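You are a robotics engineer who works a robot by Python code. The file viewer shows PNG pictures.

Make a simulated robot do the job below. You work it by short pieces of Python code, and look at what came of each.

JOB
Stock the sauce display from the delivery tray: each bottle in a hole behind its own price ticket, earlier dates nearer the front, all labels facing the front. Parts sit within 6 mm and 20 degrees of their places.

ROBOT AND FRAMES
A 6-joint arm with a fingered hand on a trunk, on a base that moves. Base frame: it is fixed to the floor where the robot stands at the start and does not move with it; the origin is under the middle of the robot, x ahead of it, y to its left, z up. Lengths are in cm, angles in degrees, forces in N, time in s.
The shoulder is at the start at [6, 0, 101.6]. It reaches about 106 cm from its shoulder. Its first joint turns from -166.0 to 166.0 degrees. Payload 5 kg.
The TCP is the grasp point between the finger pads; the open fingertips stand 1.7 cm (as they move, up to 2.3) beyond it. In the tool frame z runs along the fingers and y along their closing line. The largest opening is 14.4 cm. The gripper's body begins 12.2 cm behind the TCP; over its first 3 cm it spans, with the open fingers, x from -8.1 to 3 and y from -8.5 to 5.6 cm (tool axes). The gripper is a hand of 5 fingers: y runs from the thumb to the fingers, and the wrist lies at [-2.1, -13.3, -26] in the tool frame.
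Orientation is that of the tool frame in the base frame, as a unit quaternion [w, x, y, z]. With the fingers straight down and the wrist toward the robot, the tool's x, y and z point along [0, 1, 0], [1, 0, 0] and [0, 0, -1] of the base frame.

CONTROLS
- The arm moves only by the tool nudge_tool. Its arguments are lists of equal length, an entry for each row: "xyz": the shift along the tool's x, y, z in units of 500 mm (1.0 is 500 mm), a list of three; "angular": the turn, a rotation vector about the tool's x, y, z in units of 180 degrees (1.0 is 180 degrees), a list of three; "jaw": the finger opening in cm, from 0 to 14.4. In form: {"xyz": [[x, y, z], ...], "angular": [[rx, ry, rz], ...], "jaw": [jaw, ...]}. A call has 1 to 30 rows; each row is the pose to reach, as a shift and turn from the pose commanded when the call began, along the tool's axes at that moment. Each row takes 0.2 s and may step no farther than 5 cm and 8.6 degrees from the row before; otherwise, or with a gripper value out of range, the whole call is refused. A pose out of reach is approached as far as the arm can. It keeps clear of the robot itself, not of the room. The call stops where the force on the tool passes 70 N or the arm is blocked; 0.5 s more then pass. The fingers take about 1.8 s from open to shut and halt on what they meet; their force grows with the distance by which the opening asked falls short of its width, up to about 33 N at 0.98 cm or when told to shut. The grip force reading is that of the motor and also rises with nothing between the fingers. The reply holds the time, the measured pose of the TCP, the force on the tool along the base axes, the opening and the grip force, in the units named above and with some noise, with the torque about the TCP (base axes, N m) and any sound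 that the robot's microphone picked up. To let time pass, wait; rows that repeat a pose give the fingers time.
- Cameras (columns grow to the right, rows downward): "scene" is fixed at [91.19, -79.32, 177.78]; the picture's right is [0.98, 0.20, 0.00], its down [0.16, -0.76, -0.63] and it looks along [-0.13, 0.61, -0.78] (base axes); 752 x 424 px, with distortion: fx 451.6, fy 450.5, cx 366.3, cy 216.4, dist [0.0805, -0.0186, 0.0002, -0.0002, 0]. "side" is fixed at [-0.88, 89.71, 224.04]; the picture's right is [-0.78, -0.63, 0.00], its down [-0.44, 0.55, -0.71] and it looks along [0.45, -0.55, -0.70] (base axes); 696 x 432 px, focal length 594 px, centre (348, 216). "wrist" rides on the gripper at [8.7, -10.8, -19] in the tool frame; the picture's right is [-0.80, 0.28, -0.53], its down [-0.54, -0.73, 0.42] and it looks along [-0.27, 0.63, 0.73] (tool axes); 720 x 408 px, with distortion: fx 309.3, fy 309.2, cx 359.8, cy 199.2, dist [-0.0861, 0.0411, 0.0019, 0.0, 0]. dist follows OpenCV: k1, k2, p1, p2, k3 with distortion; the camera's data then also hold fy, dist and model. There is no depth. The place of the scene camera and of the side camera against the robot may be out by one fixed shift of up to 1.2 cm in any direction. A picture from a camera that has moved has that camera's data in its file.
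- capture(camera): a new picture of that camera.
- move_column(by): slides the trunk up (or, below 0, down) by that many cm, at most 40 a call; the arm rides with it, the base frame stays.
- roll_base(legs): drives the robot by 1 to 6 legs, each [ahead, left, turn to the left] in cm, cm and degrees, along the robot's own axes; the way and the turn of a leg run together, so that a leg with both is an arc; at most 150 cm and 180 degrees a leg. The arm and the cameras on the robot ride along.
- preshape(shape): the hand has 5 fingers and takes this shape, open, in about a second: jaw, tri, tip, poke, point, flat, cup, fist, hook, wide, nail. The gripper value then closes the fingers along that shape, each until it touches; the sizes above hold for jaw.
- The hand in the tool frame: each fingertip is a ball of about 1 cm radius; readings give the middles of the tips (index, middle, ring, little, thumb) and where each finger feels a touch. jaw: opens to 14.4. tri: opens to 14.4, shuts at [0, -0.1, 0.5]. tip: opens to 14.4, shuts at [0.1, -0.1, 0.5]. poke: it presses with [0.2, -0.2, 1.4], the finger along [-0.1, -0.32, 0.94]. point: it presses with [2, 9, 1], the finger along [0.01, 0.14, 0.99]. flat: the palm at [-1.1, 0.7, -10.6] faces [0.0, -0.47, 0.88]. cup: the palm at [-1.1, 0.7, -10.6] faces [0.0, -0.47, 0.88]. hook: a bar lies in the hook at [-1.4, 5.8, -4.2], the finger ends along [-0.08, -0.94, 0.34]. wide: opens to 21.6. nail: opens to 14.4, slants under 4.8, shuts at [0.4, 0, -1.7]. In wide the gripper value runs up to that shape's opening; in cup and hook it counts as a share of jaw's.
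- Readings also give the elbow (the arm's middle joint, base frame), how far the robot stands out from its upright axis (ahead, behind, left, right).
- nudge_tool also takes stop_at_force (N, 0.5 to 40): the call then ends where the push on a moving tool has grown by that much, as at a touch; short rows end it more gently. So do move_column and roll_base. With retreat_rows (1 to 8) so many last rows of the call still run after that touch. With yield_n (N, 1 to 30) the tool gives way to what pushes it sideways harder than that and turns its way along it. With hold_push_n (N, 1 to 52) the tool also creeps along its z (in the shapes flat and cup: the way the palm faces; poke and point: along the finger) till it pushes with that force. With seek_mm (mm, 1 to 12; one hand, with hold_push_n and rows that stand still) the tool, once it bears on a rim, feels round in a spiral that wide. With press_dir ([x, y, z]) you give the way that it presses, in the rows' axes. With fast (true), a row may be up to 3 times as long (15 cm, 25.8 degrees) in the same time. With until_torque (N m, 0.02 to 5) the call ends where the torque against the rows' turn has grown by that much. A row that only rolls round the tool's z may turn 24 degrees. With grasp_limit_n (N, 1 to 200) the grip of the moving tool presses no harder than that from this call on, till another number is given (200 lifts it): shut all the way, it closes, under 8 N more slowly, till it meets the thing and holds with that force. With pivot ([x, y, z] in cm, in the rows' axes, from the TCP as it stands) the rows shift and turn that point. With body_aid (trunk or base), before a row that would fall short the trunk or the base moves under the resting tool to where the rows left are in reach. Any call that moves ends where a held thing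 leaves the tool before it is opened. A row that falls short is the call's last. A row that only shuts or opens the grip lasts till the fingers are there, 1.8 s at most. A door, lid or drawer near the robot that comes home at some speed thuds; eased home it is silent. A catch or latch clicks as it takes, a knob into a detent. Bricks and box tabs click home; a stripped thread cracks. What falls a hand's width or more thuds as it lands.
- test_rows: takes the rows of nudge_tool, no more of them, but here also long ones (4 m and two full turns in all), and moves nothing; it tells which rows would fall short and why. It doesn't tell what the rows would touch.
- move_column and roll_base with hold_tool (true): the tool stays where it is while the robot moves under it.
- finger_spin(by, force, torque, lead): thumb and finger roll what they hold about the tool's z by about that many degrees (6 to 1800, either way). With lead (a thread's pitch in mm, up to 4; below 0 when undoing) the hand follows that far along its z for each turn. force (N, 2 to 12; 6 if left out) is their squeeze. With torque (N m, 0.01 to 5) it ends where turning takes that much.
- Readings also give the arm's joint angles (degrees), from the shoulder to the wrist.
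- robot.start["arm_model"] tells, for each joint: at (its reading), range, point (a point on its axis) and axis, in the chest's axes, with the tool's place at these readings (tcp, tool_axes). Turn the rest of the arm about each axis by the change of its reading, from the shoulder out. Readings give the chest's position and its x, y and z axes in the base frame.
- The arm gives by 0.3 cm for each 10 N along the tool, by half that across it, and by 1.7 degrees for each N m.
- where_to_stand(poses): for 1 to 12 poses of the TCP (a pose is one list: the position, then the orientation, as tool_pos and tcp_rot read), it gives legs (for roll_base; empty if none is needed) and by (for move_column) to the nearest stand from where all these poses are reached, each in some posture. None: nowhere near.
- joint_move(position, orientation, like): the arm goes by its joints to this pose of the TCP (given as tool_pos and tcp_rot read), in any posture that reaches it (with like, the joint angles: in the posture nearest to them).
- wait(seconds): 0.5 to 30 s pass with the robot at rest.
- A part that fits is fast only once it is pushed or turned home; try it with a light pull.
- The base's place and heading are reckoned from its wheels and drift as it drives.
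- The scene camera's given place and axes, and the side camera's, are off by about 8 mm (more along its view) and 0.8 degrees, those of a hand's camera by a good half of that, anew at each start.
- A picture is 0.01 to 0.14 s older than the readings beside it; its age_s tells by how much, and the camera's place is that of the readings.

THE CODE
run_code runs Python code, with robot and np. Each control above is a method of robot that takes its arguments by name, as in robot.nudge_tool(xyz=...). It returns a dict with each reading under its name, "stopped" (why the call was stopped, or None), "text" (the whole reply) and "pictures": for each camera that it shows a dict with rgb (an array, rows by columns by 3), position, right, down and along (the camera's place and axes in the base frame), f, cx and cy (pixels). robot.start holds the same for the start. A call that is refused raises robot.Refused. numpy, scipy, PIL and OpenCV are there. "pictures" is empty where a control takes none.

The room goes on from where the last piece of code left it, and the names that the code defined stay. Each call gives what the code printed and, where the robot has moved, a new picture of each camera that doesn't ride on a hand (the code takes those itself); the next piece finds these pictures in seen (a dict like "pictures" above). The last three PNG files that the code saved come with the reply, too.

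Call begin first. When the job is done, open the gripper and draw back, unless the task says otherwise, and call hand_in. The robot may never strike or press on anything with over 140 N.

Request:
begin()

```text
The code runs in /workdir/runs/start0.
t: 0.0
tool_pos: [53.65, -4.7, 119.76]
tcp_rot: [0.0, 0.707, 0.707, 0.0]
wrist_force: [0.2, 0.8, 0.6]
ft_torque: [-0.01, 0.02, -0.02]
grip_width: 14.36
gripper_force: 0.0
shape: jaw
fingertips: [[0.85, 8.15, 0.52], [-1.61, 8.25, 0.58], [-3.93, 8.34, 0.1], [-6.1, 7.99, -2.59], [-0.05, -8.28, 0.22]]
joint angles: [11.4, -14.8, 0.0, 97.8, -12.0, 71.6, -32.8]
elbow: [0.88, 0.99, 136.76]
trunk travel left (down, up): [-42.5, 16.5]
robot x, y, heading: [-0.16, -0.07, -0.2]
stands out: [64.4, 31.9, 31.9, 31.9]
chest position: [-0.1, -0.02, 101.6]
chest axes: [[1.0, 0.0, -0.0004], [0.0, 1.0, -0.0003], [0.0004, 0.0003, 1.0]]
at 0 s; pictures: scene, side
```

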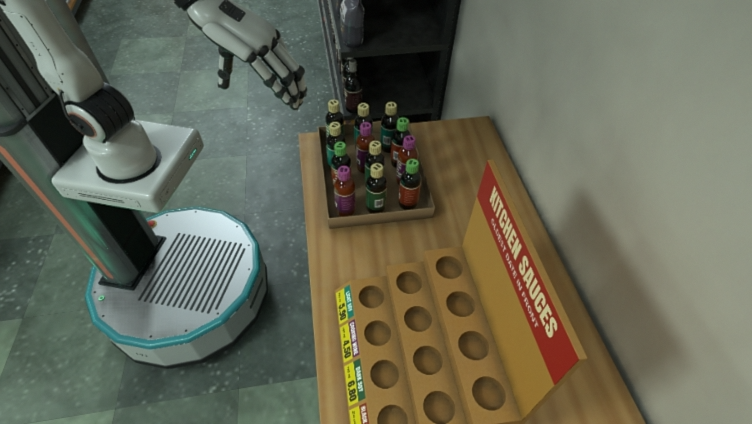

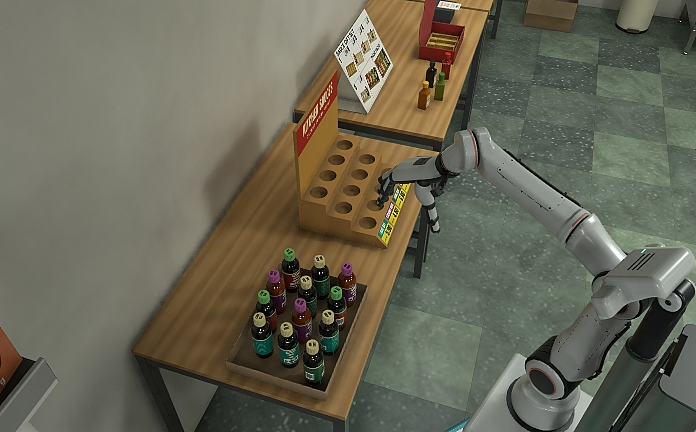

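```python
import cv2, json
from PIL import Image
for k,v in robot.start.items():
    if k!='pictures': print(k, v)
print(robot.start['pictures'].keys())
for n,p in robot.start['pictures'].items():
    print(n, {k:v for k,v in p.items() if k!='rgb'})
def save(img,name,box=None,s=2):
    im=Image.fromarray(np.array(img,dtype=np.uint8))
    if box: im=im.crop(box)
    im=im.resize((int(im.width*s),int(im.height*s)),Image.LANCZOS); im.save(name)
P=robot.start['pictures']
save(P['scene']['rgb'],'a.png',(280,80,600,424),4)
save(P['side']['rgb'],'b.png',(200,60,460,420),4)
r=robot.capture('wrist'); print(r.keys()); p=r['pictures']['wrist']; print({k:v for k,v in p.items() if k!='rgb'}); save(p['rgb'],'c.png')
```

```text
stopped None
text t: 0.0
tool_pos: [53.65, -4.7, 119.76]
tcp_rot: [0.0, 0.707, 0.707, 0.0]
wrist_force: [0.2, 0.8, 0.6]
ft_torque: [-0.01, 0.02, -0.02]
grip_width: 14.36
gripper_force: 0.0
shape: jaw
fingertips: [[0.85, 8.15, 0.52], [-1.61, 8.25, 0.58], [-3.93, 8.34, 0.1], [-6.1, 7.99, -2.59], [-0.05, -8.28, 0.22]]
joint angles: [11.4, -14.8, 0.0, 97.8, -12.0, 71.6, -32.8]
elbow: [0.88, 0.99, 136.76]
trunk travel left (down, up): [-42.5, 16.5]
robot x, y, heading: [-0.16, -0.07, -0.2]
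stands out: [64.4, 31.9, 31.9, 31.9]
chest position: [-0.1, -0.02, 101.6]
chest axes: [[1.0, 0.0, -0.0004], [0.0, 1.0, -0.0003], [0.0004, 0.0003, 1.0]]
t 0.0
tool_pos [53.65, -4.7, 119.76]
tcp_rot [0.0, 0.707, 0.707, 0.0]
wrist_force [0.2, 0.8, 0.6]
ft_torque [-0.01, 0.02, -0.02]
grip_width 14.36
gripper_force 0.0
shape jaw
fingertips [[0.85, 8.15, 0.52], [-1.61, 8.25, 0.58], [-3.93, 8.34, 0.1], [-6.1, 7.99, -2.59], [-0.05, -8.28, 0.22]]
joint angles [11.4, -14.8, 0.0, 97.8, -12.0, 71.6, -32.8]
elbow [0.88, 0.99, 136.76]
trunk travel left (down, up) [-42.5, 16.5]
robot x, y, heading [-0.16, -0.07, -0.2]
stands out [64.4, 31.9, 31.9, 31.9]
chest position [-0.1, -0.02, 101.6]
chest axes [[1.0, 0.0, -0.0004], [0.0, 1.0, -0.0003], [0.0004, 0.0003, 1.0]]
arm_model {'at': [11.41, -14.84, 0.0, 97.77, -11.99, 71.57, -32.81], 'range': [[-164.0, 164.0], [-84.0, 118.0], [0.0, 0.0], [2.0, 147.0], [-164.0, 164.0], [-164.0, 164.0], [-172.0, 172.0]], 'point': [[5.97, -0.02, -17.14], [5.96, -0.03, 0.03], [3.29, 0.51, 10.28], [0.77, 1.0, 35.22], [13.07, -1.48, 40.72], [40.21, -6.96, 44.16], [44.42, -6.95, 38.58]], 'axis': [[0.0004, 0.0003, -1.0], [0.1978, 0.9802, 0.0004], [0.0, 0.0, 0.0], [0.1978, 0.9802, 0.0004], [0.9728, -0.1963, 0.1233], [0.6758, 0.7278, -0.1166], [0.6022, 0.0002, -0.7984]], 'slides': [False, False, False, False, False, False, False], 'tcp': [53.55, -4.82, 18.15], 'tool_axes': [[0.0, 1.0, 0.0002], [1.0, 0.0, 0.0005], [0.0005, 0.0002, -1.0]]}
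dict_keys(['scene', 'wrist', 'side'])
scene {'position': array([ 91.19, -79.32, 177.78]), 'right': array([0.9793, 0.2025, 0.    ]), 'down': array([ 0.158 , -0.7638, -0.6259]), 'along': array([-0.1268,  0.6129, -0.7799]), 'f': 451.6, 'cx': 366.3, 'cy': 216.4, 'fy': 450.5, 'dist': array([ 0.0805, -0.0186,  0.0002, -0.0002,  0.    ]), 'model': 'radial', 'age_s': 0.04}
wrist {'position': array([ 42.73,   4.08, 138.6 ]), 'right': array([ 0.2834, -0.7957,  0.5353]), 'down': array([-0.7269, -0.5422, -0.4214]), 'along': array([ 0.6255, -0.2698, -0.7321]), 'f': 309.3, 'cx': 359.8, 'cy': 199.2, 'fy': 309.2, 'dist': array([-0.0861,  0.0411,  0.0019,  0.    ,  0.    ]), 'model': 'radial', 'age_s': 0.046}
side {'position': array([ -0.88,  89.71, 224.04]), 'right': array([-0.7773, -0.6292,  0.    ]), 'down': array([-0.4413,  0.5452, -0.7127]), 'along': array([ 0.4484, -0.554 , -0.7014]), 'f': 593.5, 'cx': 348.0, 'cy': 216.0, 'age_s': 0.026}
Traceback (most recent call last):
  File "code1", line 15, in <module>
    r=robot.capture('wrist'); print(r.keys()); p=r['pictures']['wrist']; print({k:v for k,v in p.items() if k!='rgb'}); save(p['rgb'],'c.png')
TypeError: Robot.__getattr__.<locals>.call() takes 0 positional arguments but 1 was given
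at 0 s; pictures: a.png, b.png
```

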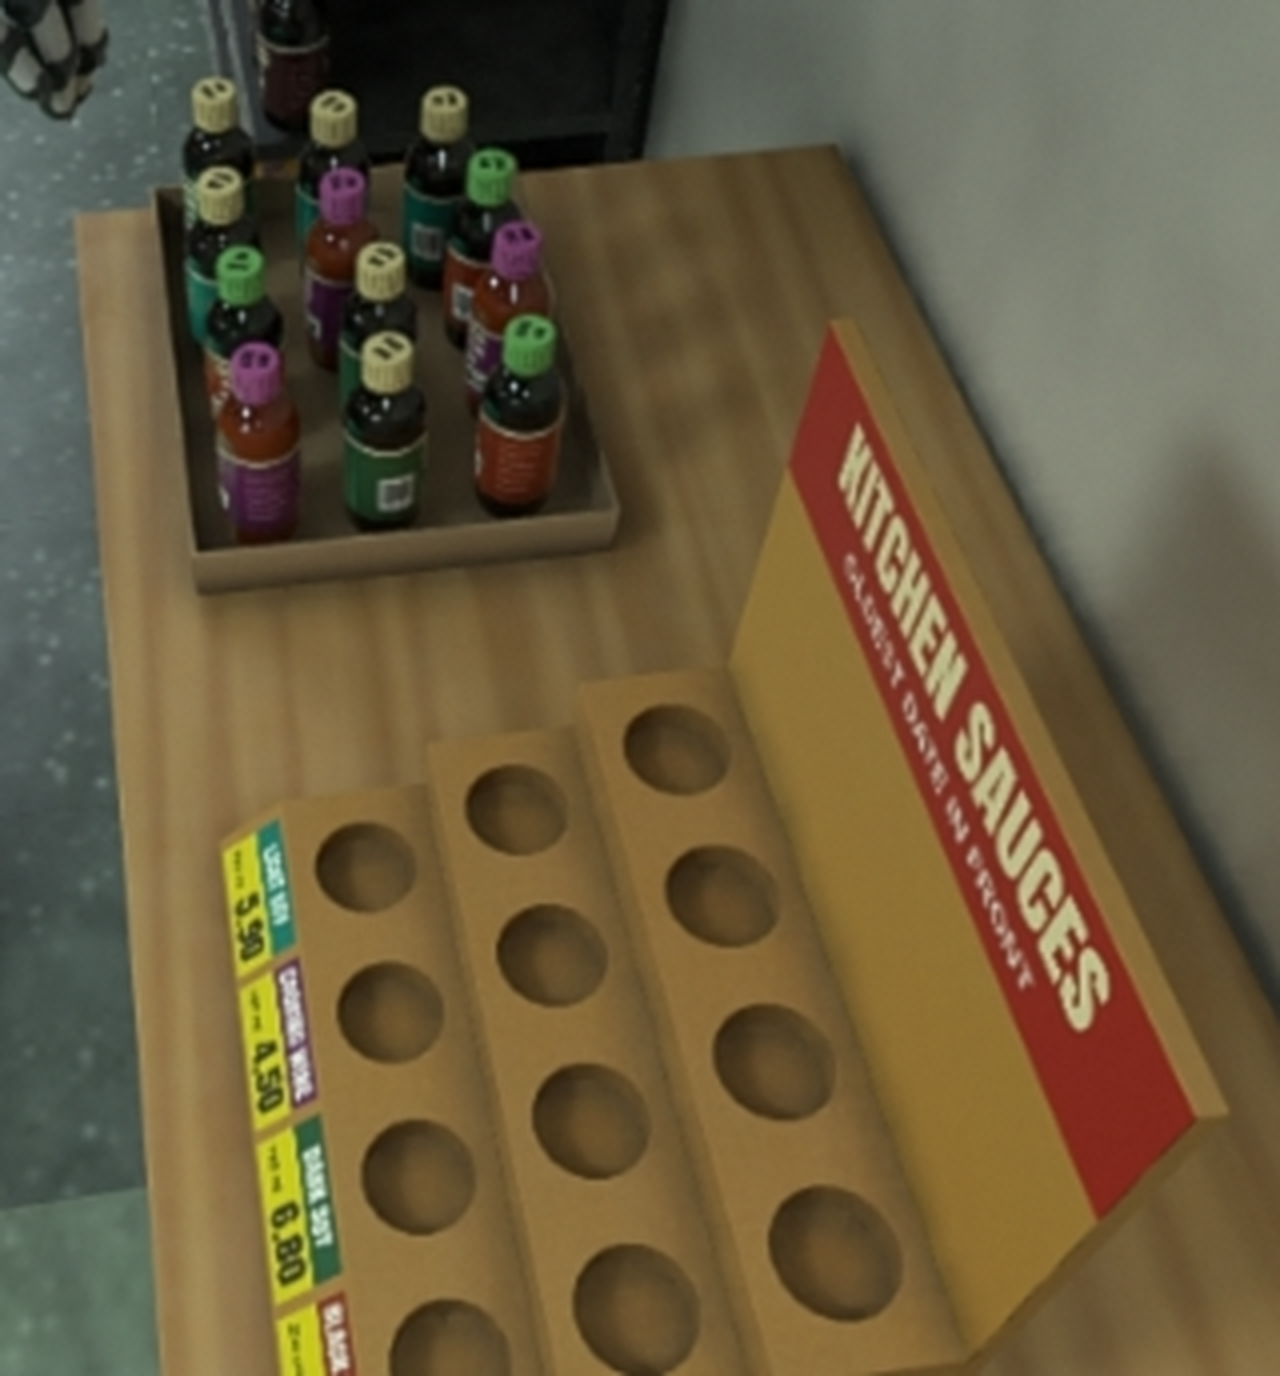

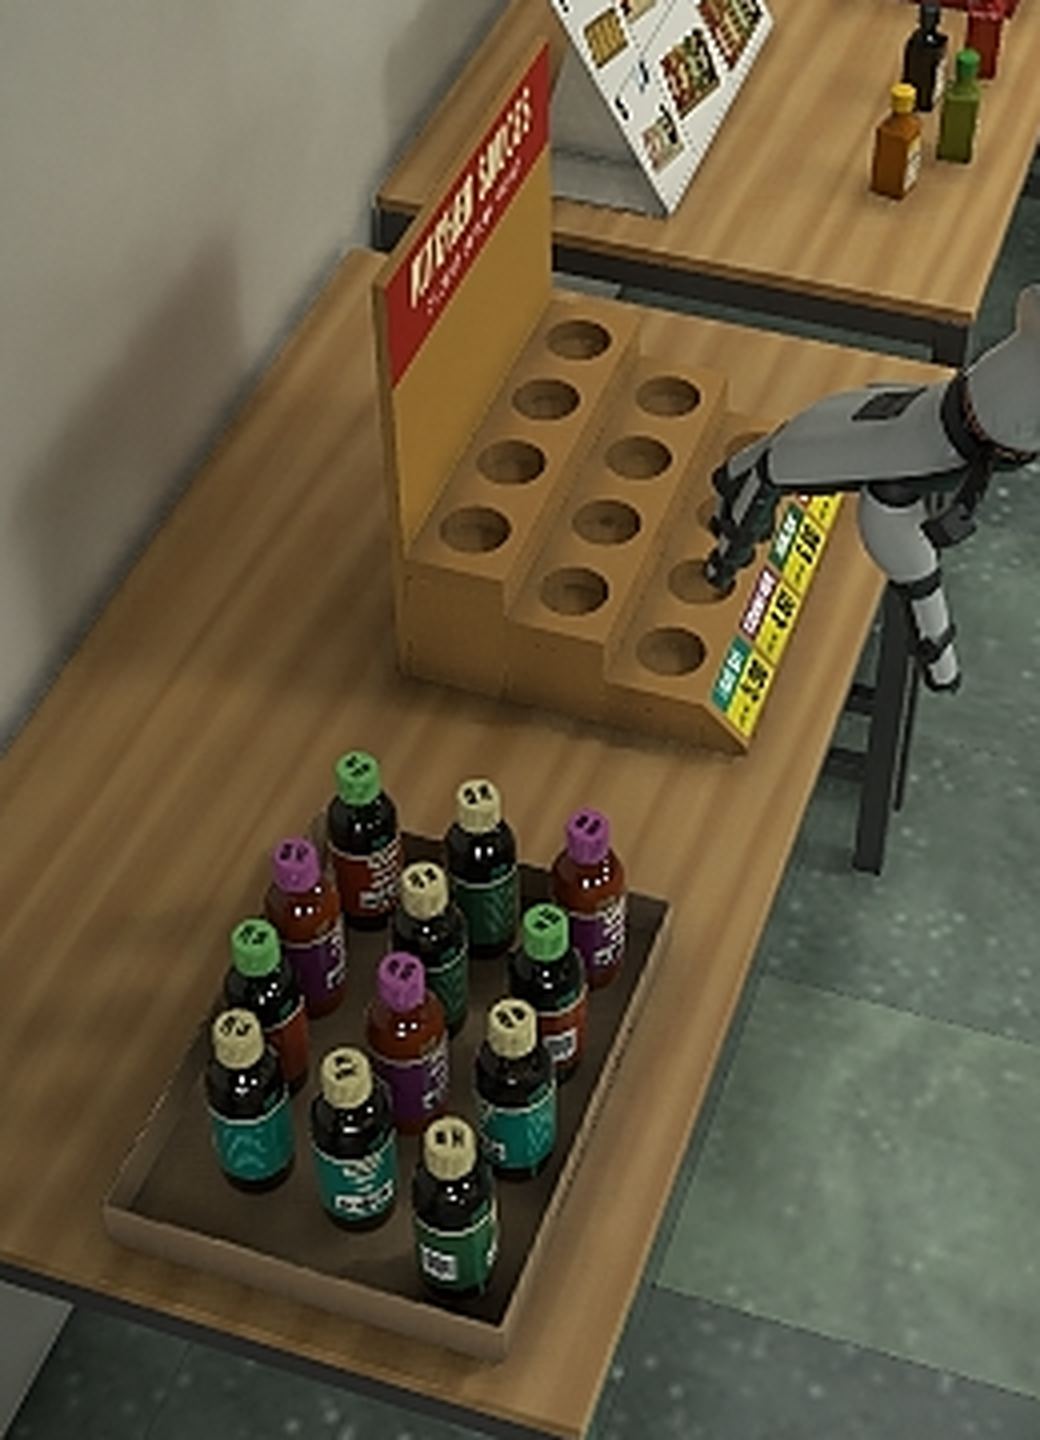

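```python
from scipy.spatial.transform import Rotation as Rot
from scipy.optimize import least_squares
import time
def ray(p,u,v):
    K=np.array([[p['f'],0,p['cx']],[0,p.get('fy',p['f']),p['cy']],[0,0,1]])
    d=np.array(p.get('dist',np.zeros(5)),float)
    x,y=cv2.undistortPointsIter(np.array([[[u,v]]],float),K,d,None,None,(3,100,1e-9))[0,0]
    r=np.array(p['right'])*x+np.array(p['down'])*y+np.array(p['along'])
    return np.array(p['position'],float), r/np.linalg.norm(r)
def proj(p,X):
    X=np.atleast_2d(np.array(X,float))-np.array(p['position'])
    c=np.stack([X@np.array(p['right']),X@np.array(p['down']),X@np.array(p['along'])],1)
    K=np.array([[p['f'],0,p['cx']],[0,p.get('fy',p['f']),p['cy']],[0,0,1]])
    d=np.array(p.get('dist',np.zeros(5)),float)
    return cv2.projectPoints(c,np.zeros(3),np.zeros(3),K,d)[0][:,0]
def onz(p,u,v,z):
    o,d=ray(p,u,v); return o+d*(z-o[2])/d[2]
def tri(obs):
    A=np.zeros((3,3));b=np.zeros(3);rs=[]
    for p,u,v in obs:
        o,d=ray(p,u,v);M=np.eye(3)-np.outer(d,d);A+=M;b+=M@o;rs.append((o,d))
    X=np.linalg.solve(A,b)
    return X,[round(np.linalg.norm(np.cross(X-o,d)),2) for o,d in rs]
np.set_printoptions(precision=2,suppress=True,linewidth=150)
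S0=P['scene'];D0=P['side']
sa=lambda u,v:(S0,280+u/4-0.5,80+v/4-0.5)
sb=lambda u,v:(D0,200+u/4-0.5,60+v/4-0.5)
caps=[((256,358),(587,824)),((387,348),(479,793)),((530,331),(356,766)),
((240,261),(546,916)),((379,257),(425,877)),((517,236),(295,852)),
((220,182),(513,1013)),((342,183),(402,967)),((491,163),(255,934)),
((214,92),(450,1135)),((333,104),(345,1063)),((444,100),(237,1024))]
for a,b in caps: print(tri([sa(*a),sb(*b)]))
print('holes')
for a,b in [((365,867),(671,651)),((516,809),(574,591)),((676,749),(474,529)),((552,955),(607,522)),((722,895),(511,462)),((590,1121),(638,457)),((773,1062),(546,399)),((636,1308),(667,396)),((835,1252),(578,340))]:
    print(tri([sa(*a),sb(*b)]))
print('board', tri([sa(835,320),sb(380,283)]), tri([sa(1200,1117),sb(548,38)]))
print('tray', tri([sa(195,553),sb(670,903)]), tri([sa(152,190),sb(503,1328)]))
print('table', tri([sa(77,215),sb(590,1430)]), tri([sa(223,838),sb(742,737)]))
r=robot.capture(camera='wrist'); p=r['pictures']['wrist']; save(p['rgb'],'c.png')
```

```text
(array([69.24,  2.24, 93.2 ]), [np.float64(1.07), np.float64(1.07)])
(array([77.38,  4.95, 93.12]), [np.float64(0.98), np.float64(0.98)])
(array([86.33,  8.64, 92.94]), [np.float64(0.93), np.float64(0.93)])
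(array([66.04, 10.78, 93.48]), [np.float64(1.03), np.float64(1.03)])
(array([75.14, 13.42, 93.21]), [np.float64(0.94), np.float64(0.94)])
(array([84.04, 17.57, 93.09]), [np.float64(0.85), np.float64(0.85)])
(array([62.58, 18.53, 93.43]), [np.float64(0.94), np.float64(0.94)])
(array([71.05, 20.37, 93.31]), [np.float64(0.9), np.float64(0.9)])
(array([81.01, 24.73, 93.24]), [np.float64(0.78), np.float64(0.78)])
(array([59.58, 28.4 , 93.4 ]), [np.float64(0.88), np.float64(0.88)])
(array([68.58, 28.71, 93.53]), [np.float64(0.86), np.float64(0.86)])
(array([76.48, 30.97, 93.41]), [np.float64(0.78), np.float64(0.78)])
holes
(array([ 82.63, -26.05,  80.3 ]), [np.float64(1.4), np.float64(1.4)])
(array([ 90.92, -22.87,  84.69]), [np.float64(1.24), np.float64(1.24)])
(array([ 99.35, -19.7 ,  89.12]), [np.float64(1.15), np.float64(1.15)])
(array([ 94.27, -31.61,  84.51]), [np.float64(1.3), np.float64(1.3)])
(array([102.66, -28.44,  88.93]), [np.float64(1.18), np.float64(1.18)])
(array([ 97.57, -40.41,  84.33]), [np.float64(1.43), np.float64(1.43)])
(array([105.95, -37.26,  88.68]), [np.float64(1.25), np.float64(1.25)])
(array([100.91, -49.11,  84.19]), [np.float64(1.5), np.float64(1.5)])
(array([109.36, -46.  ,  88.42]), [np.float64(1.27), np.float64(1.27)])
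board (array([101.91, -12.89, 117.34]), [np.float64(0.8), np.float64(0.8)]) (array([115.68, -49.1 , 116.22]), [np.float64(0.83), np.float64(0.83)])
tray (array([66.18, -4.45, 80.1 ]), [np.float64(1.28), np.float64(1.28)]) (array([52.93, 31.31, 80.49]), [np.float64(0.97), np.float64(0.97)])
table (array([45.62, 31.64, 76.11]), [np.float64(0.67), np.float64(0.67)]) (array([ 73.34, -24.22,  77.43]), [np.float64(1.59), np.float64(1.59)])
at 0 s; pictures: c.png
```

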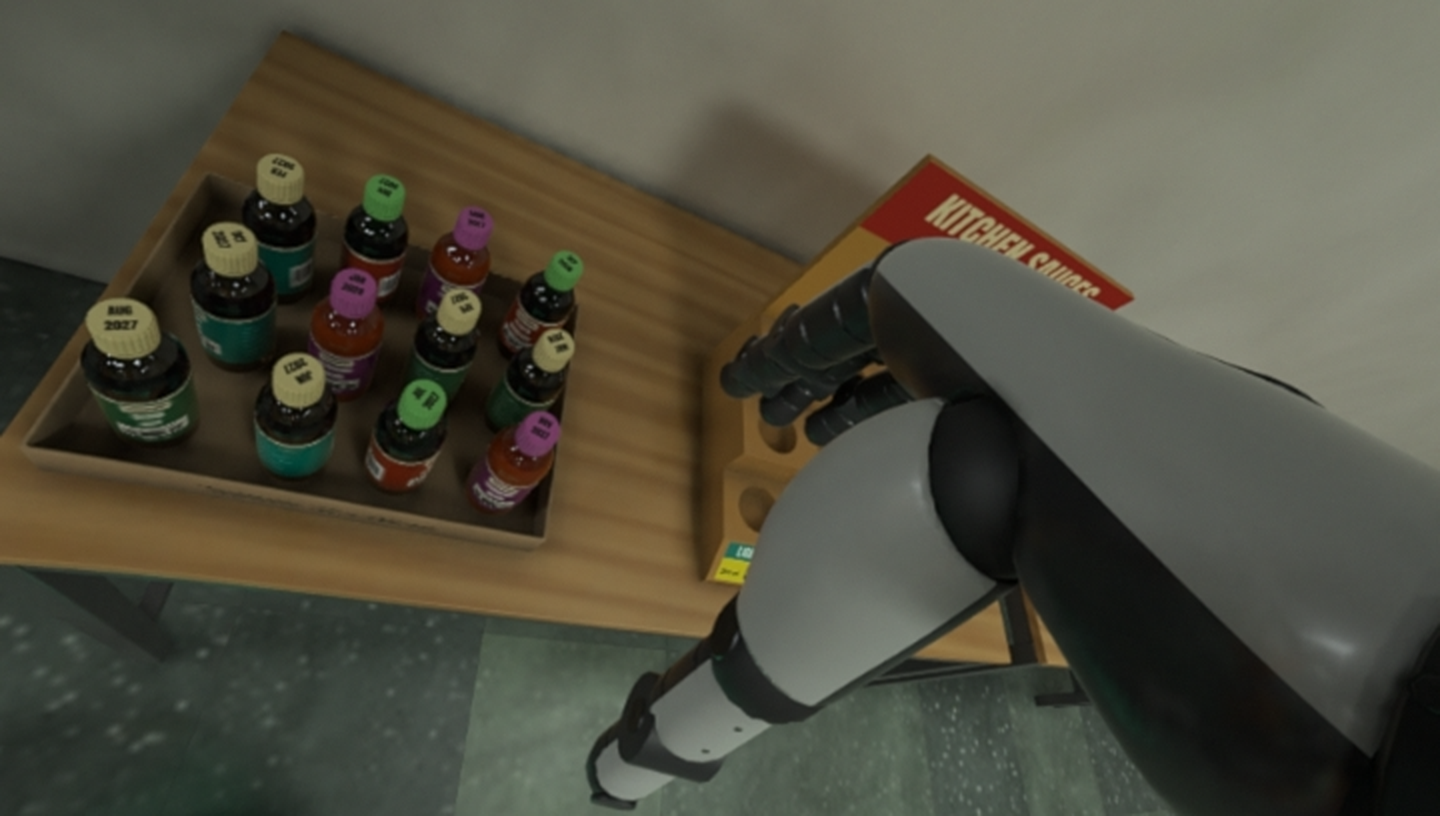

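```python
def brief(r):
    print({k:r.get(k) for k in ['t','stopped','tool_pos','tcp_rot','wrist_force','grip_width','gripper_force','joint angles']})
def hold(j,n=1,**kw):
    return robot.nudge_tool(xyz=[[0,0,0]]*n,angular=[[0,0,0]]*n,jaw=[j]*n,**kw)
ims=[]
for sh in ['tri','tip']:
    r=robot.preshape(shape=sh); print(sh,r['grip_width'],r['fingertips'])
    for j in [6,3]:
        r=hold(j); print(j,r['grip_width'],r['fingertips'])
    a=robot.capture(camera='scene')['pictures']['scene']['rgb'][0:150,160:360]
    b=robot.capture(camera='side')['pictures']['side']['rgb'][110:260,340:540]
    c=robot.capture(camera='wrist')['pictures']['wrist']['rgb']
    ims.append(np.hstack([cv2.resize(a,(544,408),interpolation=cv2.INTER_CUBIC),cv2.resize(b,(544,408),interpolation=cv2.INTER_CUBIC),c]))
save(np.vstack(ims),'a.png',s=1)
print(r['text']); print(r.keys())
```

```text
tri 14.2 [[1.26, 8.14, 0.56], [-1.26, 8.22, 0.66], [-3.66, -0.98, -7.06], [-5.19, -1.34, -7.94], [-0.05, -8.28, 0.22]]
6 6.06 [[1.18, 3.93, 0.62], [-1.28, 3.96, 0.43], [-3.53, -1.02, -7.89], [-5.24, -1.18, -8.88], [0.01, -4.1, 0.5]]
3 2.83 [[1.23, 2.12, 0.52], [-1.23, 2.2, 0.45], [-3.59, -0.95, -8.0], [-5.17, -1.15, -8.97], [0.07, -2.05, 0.34]]
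tip 13.88 [[0.14, 8.09, 0.34], [-1.27, -0.38, -6.25], [-3.57, -1.07, -7.8], [-5.18, -1.1, -8.77], [0.0, -8.22, 0.25]]
6 5.97 [[0.04, 3.9, 0.67], [-1.27, -0.51, -6.67], [-3.57, -1.07, -7.8], [-5.19, -1.05, -8.78], [0.05, -4.1, 0.4]]
3 2.73 [[0.09, 2.27, 0.64], [-1.17, -0.51, -6.78], [-3.51, -1.0, -7.97], [-5.21, -1.17, -8.8], [0.03, -2.56, 0.35]]
t: 8.6
tool_pos: [53.68, -4.68, 119.73]
tcp_rot: [0.0, 0.707, 0.707, 0.0]
wrist_force: [0.2, -0.2, -0.1]
mean force: [0.01, -0.02, 0.0]
ft_torque: [0.01, 0.01, 0.02]
grip_width: 2.73
gripper_force: 0.1
shape: tip
fingertips: [[0.09, 2.27, 0.64], [-1.17, -0.51, -6.78], [-3.51, -1.0, -7.97], [-5.21, -1.17, -8.8], [0.03, -2.56, 0.35]]
joint angles: [11.3, -14.8, 0.0, 97.8, -12.0, 71.5, -32.7]
elbow: [0.76, 1.25, 136.67]
joints allow a turn about the tool's z of: [110.0, -90.0]
trunk travel left (down, up): [-42.5, 16.5]
robot x, y, heading: [-0.16, -0.07, -0.2]
stands out: [59.8, 31.9, 31.9, 31.9]
chest position: [-0.1, -0.02, 101.6]
chest axes: [[1.0, 0.0, -0.0004], [0.0, 1.0, -0.0003], [0.0004, 0.0003, 1.0]]
dict_keys(['stopped', 'text', 't', 'tool_pos', 'tcp_rot', 'wrist_force', 'mean force', 'ft_torque', 'grip_width', 'gripper_force', 'shape', 'fingertips', 'joint angles', 'elbow', "joints allow a turn about the tool's z of", 'trunk travel left (down, up)', 'robot x, y, heading', 'stands out', 'chest position', 'chest axes', 'pictures'])
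at 9 s; pictures: scene, side, a.png
```

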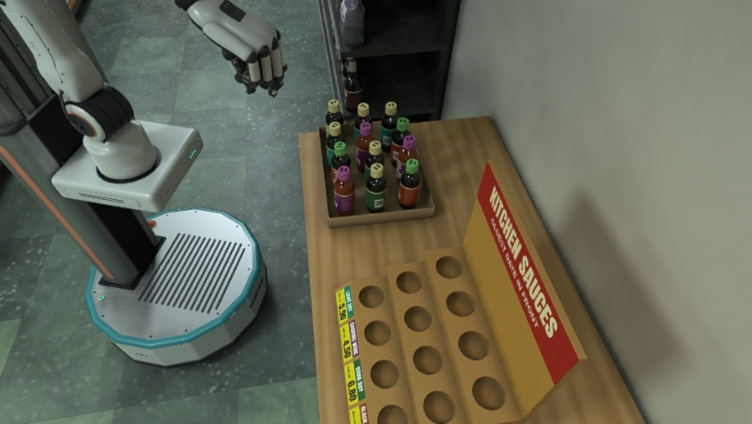

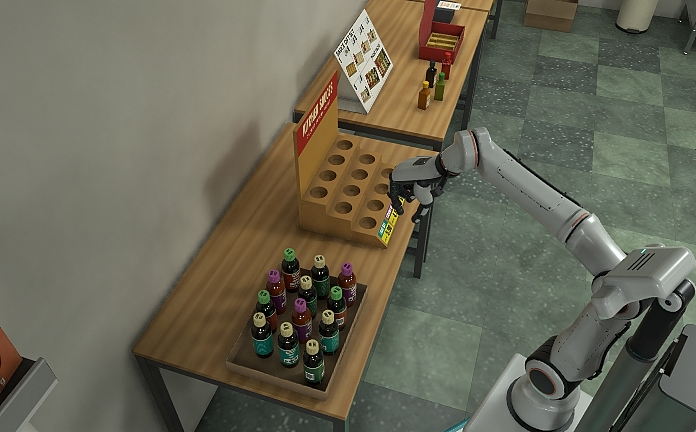

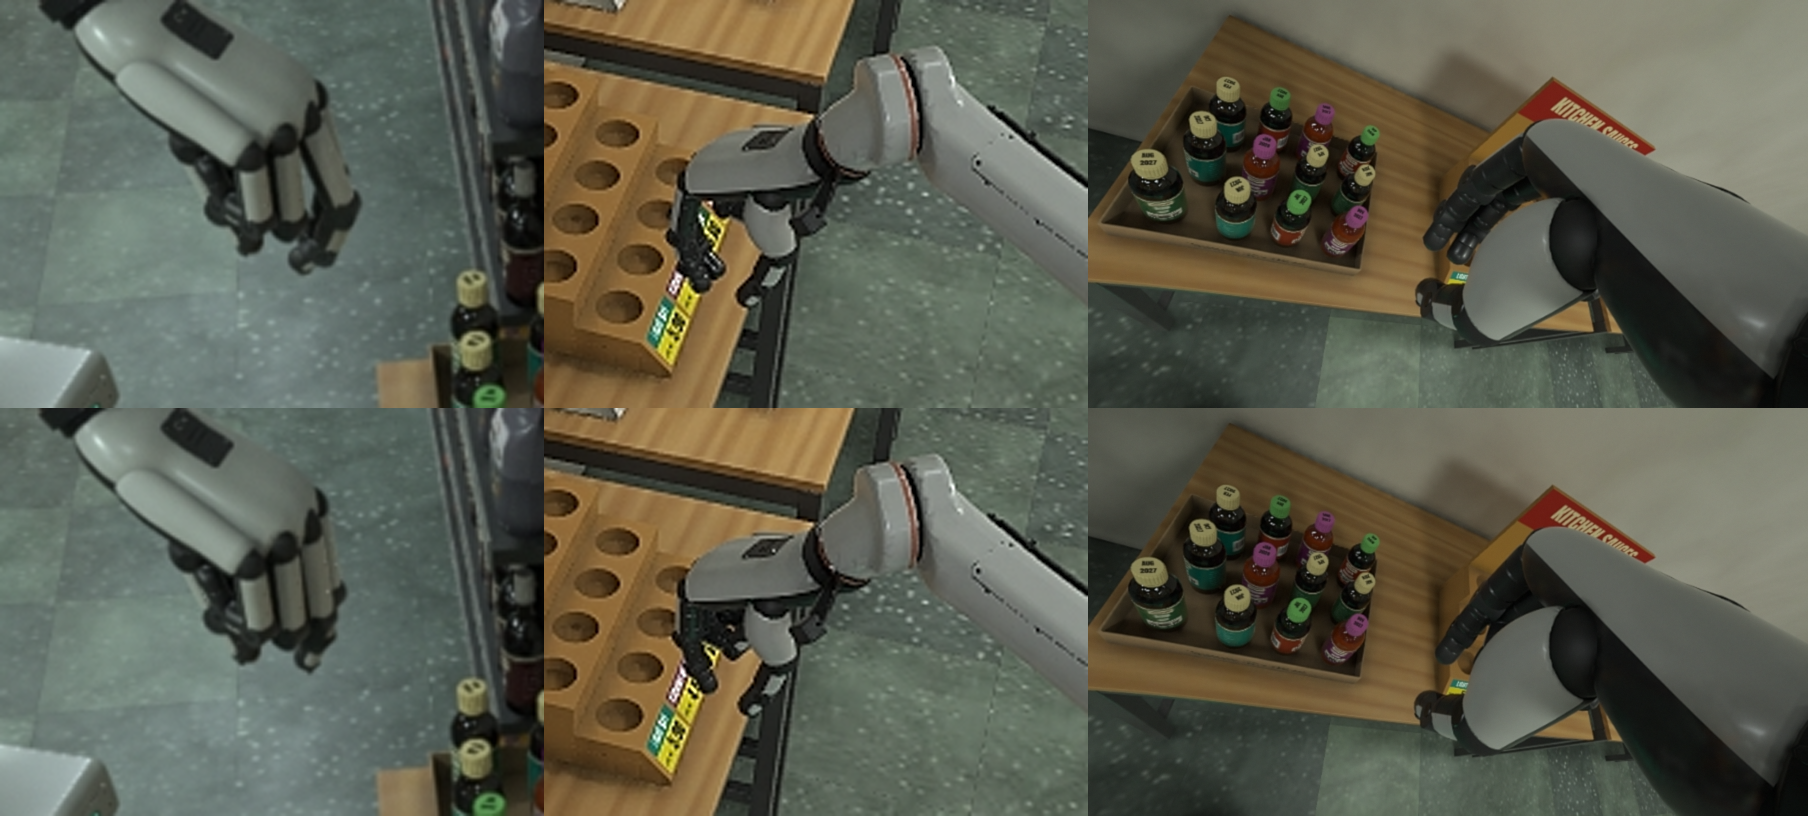

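```python
AM=robot.start['arm_model']
def fk(q):
    R=np.eye(3);t=np.zeros(3);pts=[]
    for i in range(7):
        ax=np.array(AM['axis'][i]);pt=np.array(AM['point'][i])
        pts.append(R@pt+t)
        if np.linalg.norm(ax)<.5: continue
        Ri=Rot.from_rotvec(ax/np.linalg.norm(ax)*np.radians(q[i]-AM['at'][i])).as_matrix()
        t=t+R@(pt-Ri@pt);R=R@Ri
    return R@np.array(AM['tcp'])+t, R@np.array(AM['tool_axes']).T, pts
idx=[0,1,3,4,5,6]
lo=np.array([AM['range'][i][0] for i in idx]);hi=np.array([AM['range'][i][1] for i in idx])
def ik(pc,Rc,q0):
    def full(x):
        q=np.zeros(7);q[idx]=x;return q
    def f(x):
        p,R,_=fk(full(x));return np.r_[p-pc,30*Rot.from_matrix(R@Rc.T).as_rotvec()]
    s=least_squares(f,np.clip(np.array(q0)[idx],lo+.1,hi-.1),bounds=(lo,hi))
    return full(s.x),np.linalg.norm(s.fun)
Rdown=np.array([[0,1,0],[1,0,0],[0,0,-1.]])
def Rz(a): return Rot.from_euler('z',a,degrees=True).as_matrix()
def Ry(a): return Rot.from_euler('y',a,degrees=True).as_matrix()
def Rx(a): return Rot.from_euler('x',a,degrees=True).as_matrix()
q0=np.array(AM['at'])
# robot aligned with the table at (u0,v0)
u0,v0,zc=10,-38,101.6
for name,(u,v,z) in dict(trayFL=(65.5,5.4,93),trayBL=(83,2,93),trayFR=(65.5,-22,93),holeFL=(68,-53.7,94),holeBL=(86,-53.7,103),holeBR=(86,-82,103),holeBRup=(86,-82,112),holeFR=(68,-82,94)).items():
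    out=[]
    qs,e=ik(np.array([u-u0,v-v0,z-zc]),Rdown,q0)
    for sg in (1,-1):
        q=qs.copy();a=0
        while abs(a)<200:
            q2,e=ik(np.array([u-u0,v-v0,z-zc]),Rz(a+sg*10)@Rdown,q)
            if e>.1 or np.abs(q2-q).max()>45:break
            q=q2;a+=sg*10
        out.append((a,q.round(0)))
    print(name,qs.round(0),out)
```

```text
trayFL [-49.  21.   0.  95. -53.  53.  59.] [(150, array([ -32.,   58.,    0.,   35.,  -15.,  131., -163.])), (-90, array([-50.,  61.,   0.,  29., -98., 161.,  62.]))]
trayBL [-35.  39.   0.  67. -43.  54.  36.] [(90, array([ -21.,   62.,    0.,   27.,    7.,   93., -100.])), (-40, array([-40.,  56.,   0.,  39., -66.,  97.,  55.]))]
trayFR [-21.  -3.   0. 125. -37.  30.  36.] [(130, array([  -7.,   29.,    0.,   83.,   -5.,  110., -165.])), (-200, array([-12.,  36.,   0.,  72., -28., 131., 164.]))]
holeFL [ 25.   2.   0. 118.  22.  34. -56.] [(100, array([  27.,   34.,    0.,   74.,  -11.,  118., -170.])), (-200, array([ 16.,  43.,   0.,  60., -61., 153., 121.]))]
holeBL [ 17.  25.   0.  75.   1.  53. -38.] [(60, array([  23.,   55.,    0.,   26.,   -1.,  114., -117.])), (-100, array([  2.,  51.,   0.,  33., -80., 124.,  50.]))]
holeBR [ 39.  63.   0.  12.  -3.  89. -65.] [(0, array([ 39.,  63.,   0.,  12.,  -3.,  89., -65.])), (-70, array([ 27.,  55.,   0.,  25., -51.,  86.,  20.]))]
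holeBRup [ 39.  57.   0.  12.  -5.  92. -64.] [(0, array([ 39.,  57.,   0.,  12.,  -5.,  92., -64.])), (0, array([ 39.,  57.,   0.,  12.,  -5.,  92., -64.]))]
holeFR [ 50.  29.   0.  82.  21.  58. -85.] [(60, array([  50.,   60.,    0.,   29.,  -11.,  128., -152.])), (-160, array([ 30.,  62.,   0.,  26., -94., 152.,  59.]))]
at 9 s; pictures: none, as the robot has not moved
```

```python
def yawrange(u,v,z,u0,v0,zc,a0=0,tilt=0):
    pc=np.array([u-u0,v-v0,z-zc])
    Rt=Rdown@Ry(tilt)
    q,e=ik(pc,Rt,q0)
    for a in np.linspace(0,a0,5): q,e=ik(pc,Rz(a)@Rt,q)
    if e>.1: return None
    qs=q;out=[]
    for sg in (-1,1):
        q=qs.copy();a=a0
        while abs(a)<200:
            q2,e=ik(pc,Rz(a+sg*10)@Rt,q)
            if e>.1 or np.abs(q2-q).max()>45 or q2[3]<20:break
            q=q2;a+=sg*10
        out.append(a)
    return out
pts=dict(trayFL=(65.5,5.4,93),trayBL=(83,2,93),trayBLup=(83,2,112),trayFR=(65.5,-22,93),holeFL=(68,-53.7,94),holeBL=(86,-53.7,103),holeBR=(86,-82,103),holeBRup=(86,-82,118),holeFR=(68,-82,94))
for (u0,v0,zc) in [(17,-40,101.6),(17,-40,112),(17,-44,112),(17,-44,116)]:
    print(u0,v0,zc,{k:yawrange(*p,u0,v0,zc,a0=(-30 if k[0]=='h' else 20)) for k,p in pts.items()})
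    print('  tilt',{k:yawrange(*p,u0,v0,zc,a0=(-60 if k[0]=='h' else 20),tilt=15) for k,p in pts.items()})
print(Rz(-90)@Rdown@Ry(15))
```

```text
17 -40 101.6 {'trayFL': [-90, 160], 'trayBL': [-60, 110], 'trayBLup': [-30, 80], 'trayFR': [-200, 140], 'holeFL': [-200, 100], 'holeBL': [-130, 90], 'holeBR': [-100, 20], 'holeBRup': None, 'holeFR': [-180, 70]}
  tilt {'trayFL': [-110, 150], 'trayBL': [-80, 90], 'trayBLup': [-60, 60], 'trayFR': [-190, 140], 'holeFL': [-200, 100], 'holeBL': [-150, 60], 'holeBR': [-130, 0], 'holeBRup': [-100, -30], 'holeFR': [-200, 60]}
17 -40 112 {'trayFL': [-130, 40], 'trayBL': [-70, 120], 'trayBLup': [-50, 100], 'trayFR': [20, 20], 'holeFL': [-200, -30], 'holeBL': [-150, 100], 'holeBR': [-120, 30], 'holeBRup': [-100, 10], 'holeFR': [-40, 70]}
  tilt {'trayFL': [-130, 20], 'trayBL': [-90, 90], 'trayBLup': [-70, 80], 'trayFR': [10, 200], 'holeFL': [-120, 110], 'holeBL': [-160, 80], 'holeBR': [-140, 10], 'holeBRup': None, 'holeFR': [-60, 70]}
17 -44 112 {'trayFL': [-100, 160], 'trayBL': [-50, 110], 'trayBLup': [-40, 90], 'trayFR': [-190, 20], 'holeFL': [-200, -20], 'holeBL': [-140, 100], 'holeBR': [-120, 40], 'holeBRup': [-100, 20], 'holeFR': [-40, 80]}
  tilt {'trayFL': [-110, 20], 'trayBL': [-80, 90], 'trayBLup': [-60, 70], 'trayFR': [-180, 200], 'holeFL': [-120, 110], 'holeBL': [-160, 80], 'holeBR': [-150, 20], 'holeBRup': [-130, 0], 'holeFR': [-60, 80]}
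17 -44 116 {'trayFL': [-100, 40], 'trayBL': [-60, 110], 'trayBLup': [-40, 100], 'trayFR': [-190, 20], 'holeFL': [-100, -20], 'holeBL': [-150, 100], 'holeBR': [-130, 50], 'holeBRup': [-110, 30], 'holeFR': [-30, 80]}
  tilt {'trayFL': [-110, 20], 'trayBL': [20, 90], 'trayBLup': [-70, 80], 'trayFR': [10, 200], 'holeFL': [-120, -40], 'holeBL': [-170, 90], 'holeBR': [-150, 20], 'holeBRup': [-140, 10], 'holeFR': [-60, 80]}
[[ 0.97  0.    0.26]
 [ 0.   -1.    0.  ]
 [ 0.26  0.   -0.97]]
at 9 s; pictures: none, as the robot has not moved
```

```python
r=robot.preshape(shape='tri'); r=hold(5.5)
r=robot.roll_base(legs=[[0,0,21.0],[0,-43,0],[17,0,0]])
print(r['text'])
p=robot.capture(camera='wrist')['pictures']['wrist']; save(p['rgb'],'c.png')
```

```text
t: 16.9
tool_pos: [82.68, -19.64, 119.86]
tcp_rot: [0.0, 0.57, 0.822, -0.001]
wrist_force: [0.3, -0.2, -0.1]
ft_torque: [0.04, 0.01, 0.0]
grip_width: 5.59
gripper_force: 0.0
shape: tri
fingertips: [[1.15, 3.7, 0.55], [-1.23, 3.81, 0.58], [-3.5, -1.01, -7.87], [-5.08, -1.2, -8.77], [-0.09, -3.9, 0.39]]
joint angles: [11.4, -14.8, 0.0, 97.7, -12.1, 71.7, -32.8]
elbow: [31.28, -32.77, 136.81]
trunk travel left (down, up): [-42.5, 16.5]
robot x, y, heading: [30.85, -33.75, 20.5]
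stands out: [62.6, 31.9, 31.9, 31.9]
chest position: [30.91, -34.11, 101.57]
chest axes: [[0.9361, 0.3518, -0.0005], [-0.3518, 0.9361, -0.0003], [0.0004, 0.0004, 1.0]]
at 17 s; pictures: scene, side, c.png
```

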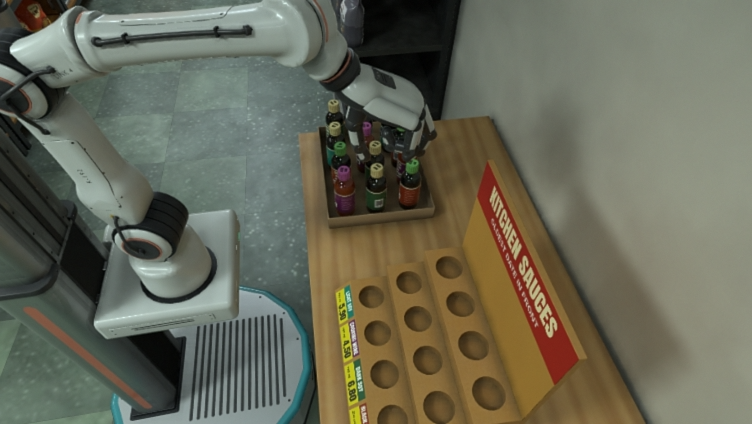

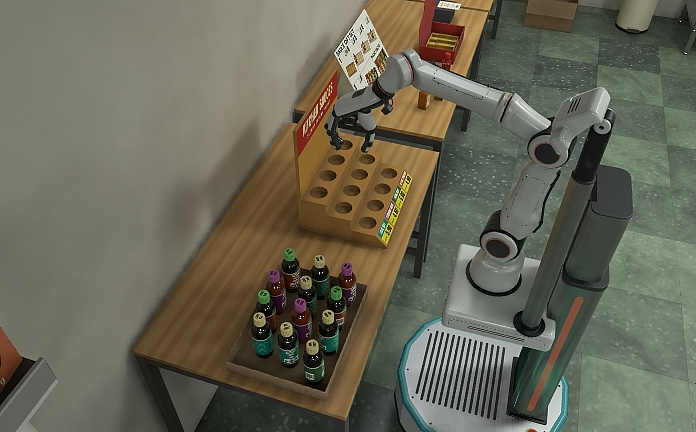

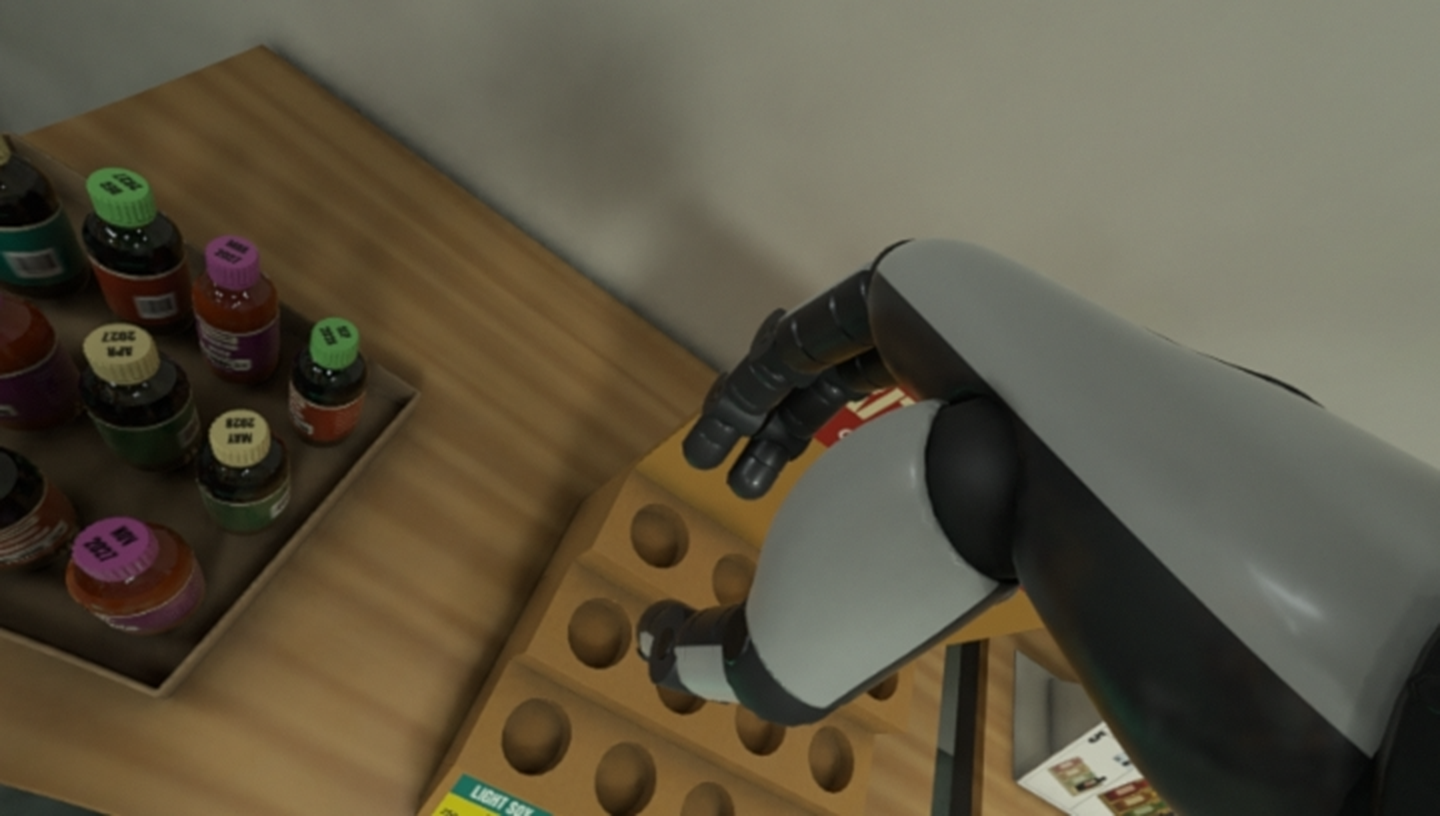

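```python
TH=20.8; RT=Rz(TH)   # table frame -> base
last={'r':r}
def pose(r=None):
    r=r or last['r']; w,x,y,z=r['tcp_rot']
    return RT.T@np.array(r['tool_pos']), RT.T@Rot.from_quat([x,y,z,w]).as_matrix()
def ori(yaw,tilt=0): return Rz(yaw)@Rdown@Ry(tilt)
G={'jaw':5.5}
def rows_to(wps,step=4.0,astep=7.0,ease=True):
    p0,R0=pose(); pa,Ra=p0,R0; X=[];A=[]
    for pb,Rb in wps:
        pb=np.array(pb,float); rv=Rot.from_matrix(Ra.T@Rb).as_rotvec()
        n=max(1,int(np.ceil(max(np.linalg.norm(pb-pa)/step,np.degrees(np.linalg.norm(rv))/astep))))
        if ease and n>=2:
            w=np.array([.3,.7]+[1]*max(0,n-1)+[.7,.3]); ss=np.cumsum(w)/w.sum()
        else: ss=np.arange(1,n+1)/n
        for s in ss:
            p=pa+(pb-pa)*s; R=Ra@Rot.from_rotvec(rv*s).as_matrix()
            X.append((p,R))
        pa,Ra=pb,Rb
    return X
def rel(X):
    p0,R0=pose()
    return [(R0.T@(p-p0)/50).tolist() for p,R in X],[(Rot.from_matrix(R0.T@R).as_rotvec()/np.pi).tolist() for p,R in X]
def run(X,jaw=None,test=True,**kw):
    if jaw is not None: G['jaw']=jaw
    while X:
        n=len(X) if len(X)<=30 else 24
        xyz,ang=rel(X[:n]); X=X[n:]
        r=robot.nudge_tool(xyz=xyz,angular=ang,jaw=[G['jaw']]*len(xyz),**kw); last['r']=r
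        if r['stopped']: print('STOPPED',r['stopped']); break
    return r
def err(p,R):
    p0,R0=pose(); return np.linalg.norm(p0-p), np.degrees(Rot.from_matrix(R0.T@R).magnitude())
def chest():
    r=last['r']; return RT.T@np.array(r['chest position']), RT.T@np.array(r['chest axes']).T
def check(X,verbose=False):
    c,Rc=chest(); q=np.array(last['r']['joint angles']); worst=0;jump=0;qs=[]
    for p,R in X:
        q2,e=ik(Rc.T@(p-c),Rc.T@R,q); worst=max(worst,e); jump=max(jump,np.abs(q2-q).max()); q=q2; qs.append(q)
    qs=np.array(qs)
    if verbose: print('ik err',round(worst,2),'jump',round(jump),'min',qs.min(0).round(),'max',qs.max(0).round())
    return worst<.1 and jump<35 and qs[:,3].min()>12
def go(p,R,jaw=None,step=4.0,astep=7.0,fix=True,**kw):
    p=np.array(p,float)
    X=rows_to([(p,R)],step,astep)
    if not check(X):
        check(X,True); raise RuntimeError('path not ok')
    r=run(X,jaw,**kw)
    if r['stopped']: return r
    e=err(p,R)
    if e[0]>1.5 or e[1]>4: raise RuntimeError('fell short %s\n%s'%(e,r['text']))
    if fix and (e[0]>.12 or e[1]>.5): r=run([(p,R)])
    return r
def toT(p):
    q=dict(p)
    for k in ['position','right','down','along']: q[k]=RT.T@np.array(p[k])
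    return q
shots={}
def snap(name=None):
    r=robot.capture(camera='wrist'); p=toT(r['pictures']['wrist'])
    if 'tool_pos' in r: last['r']=r
    p['tp'],p['tR']=pose()
    if name: shots[name]=p
    return p
def st():
    p,R=pose(); r=last['r']
    print('t',r['t'],'pos',p,'z',R[:,2],'yaw',round(np.degrees(np.arctan2(R[1,1],R[0,1])),1),'F',r['wrist_force'],'w',r['grip_width'],'gf',r['gripper_force'],'q',r['joint angles'],r['stopped'])
st()
go([70,-22,112],ori(0)); st(); snap('t1')
go([70,-8,108],ori(0)); st(); snap('t2')
go([78,-14,106],ori(0)); st(); snap('t3')
for i,n in enumerate(['t1','t2','t3']): save(shots[n]['rgb'],'abc'[i]+'.png',(0,0,480,408),3)
```

```text
t 16.9 pos [ 70.32 -47.72 119.86] z [-0. -0. -1.] yaw -0.3 F [0.3, -0.2, -0.1] w 5.59 gf 0.0 q [11.4, -14.8, 0.0, 97.7, -12.1, 71.7, -32.8] None
t 20.4 pos [ 69.86 -22.13 111.99] z [-0.  0. -1.] yaw 0.1 F [-0.3, 0.5, 0.5] w 5.59 gf 0.0 q [-28.9, -10.5, 0.0, 104.6, -38.0, 63.6, 18.8] None
t 23.0 pos [ 69.89  -7.93 107.95] z [ 0.01 -0.   -1.  ] yaw -0.4 F [0.2, 0.6, 0.3] w 5.59 gf 0.0 q [-44.6, 3.1, 0.0, 96.2, -49.2, 66.2, 38.5] None
t 25.2 pos [ 78.23 -14.19 105.87] z [-0.  0. -1.] yaw -0.2 F [-0.8, 0.1, -0.2] w 5.59 gf 0.1 q [-32.4, 7.8, 0.0, 93.3, -40.3, 57.5, 28.5] None
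at 25 s; pictures: scene, side, a.png, b.png, c.png
```

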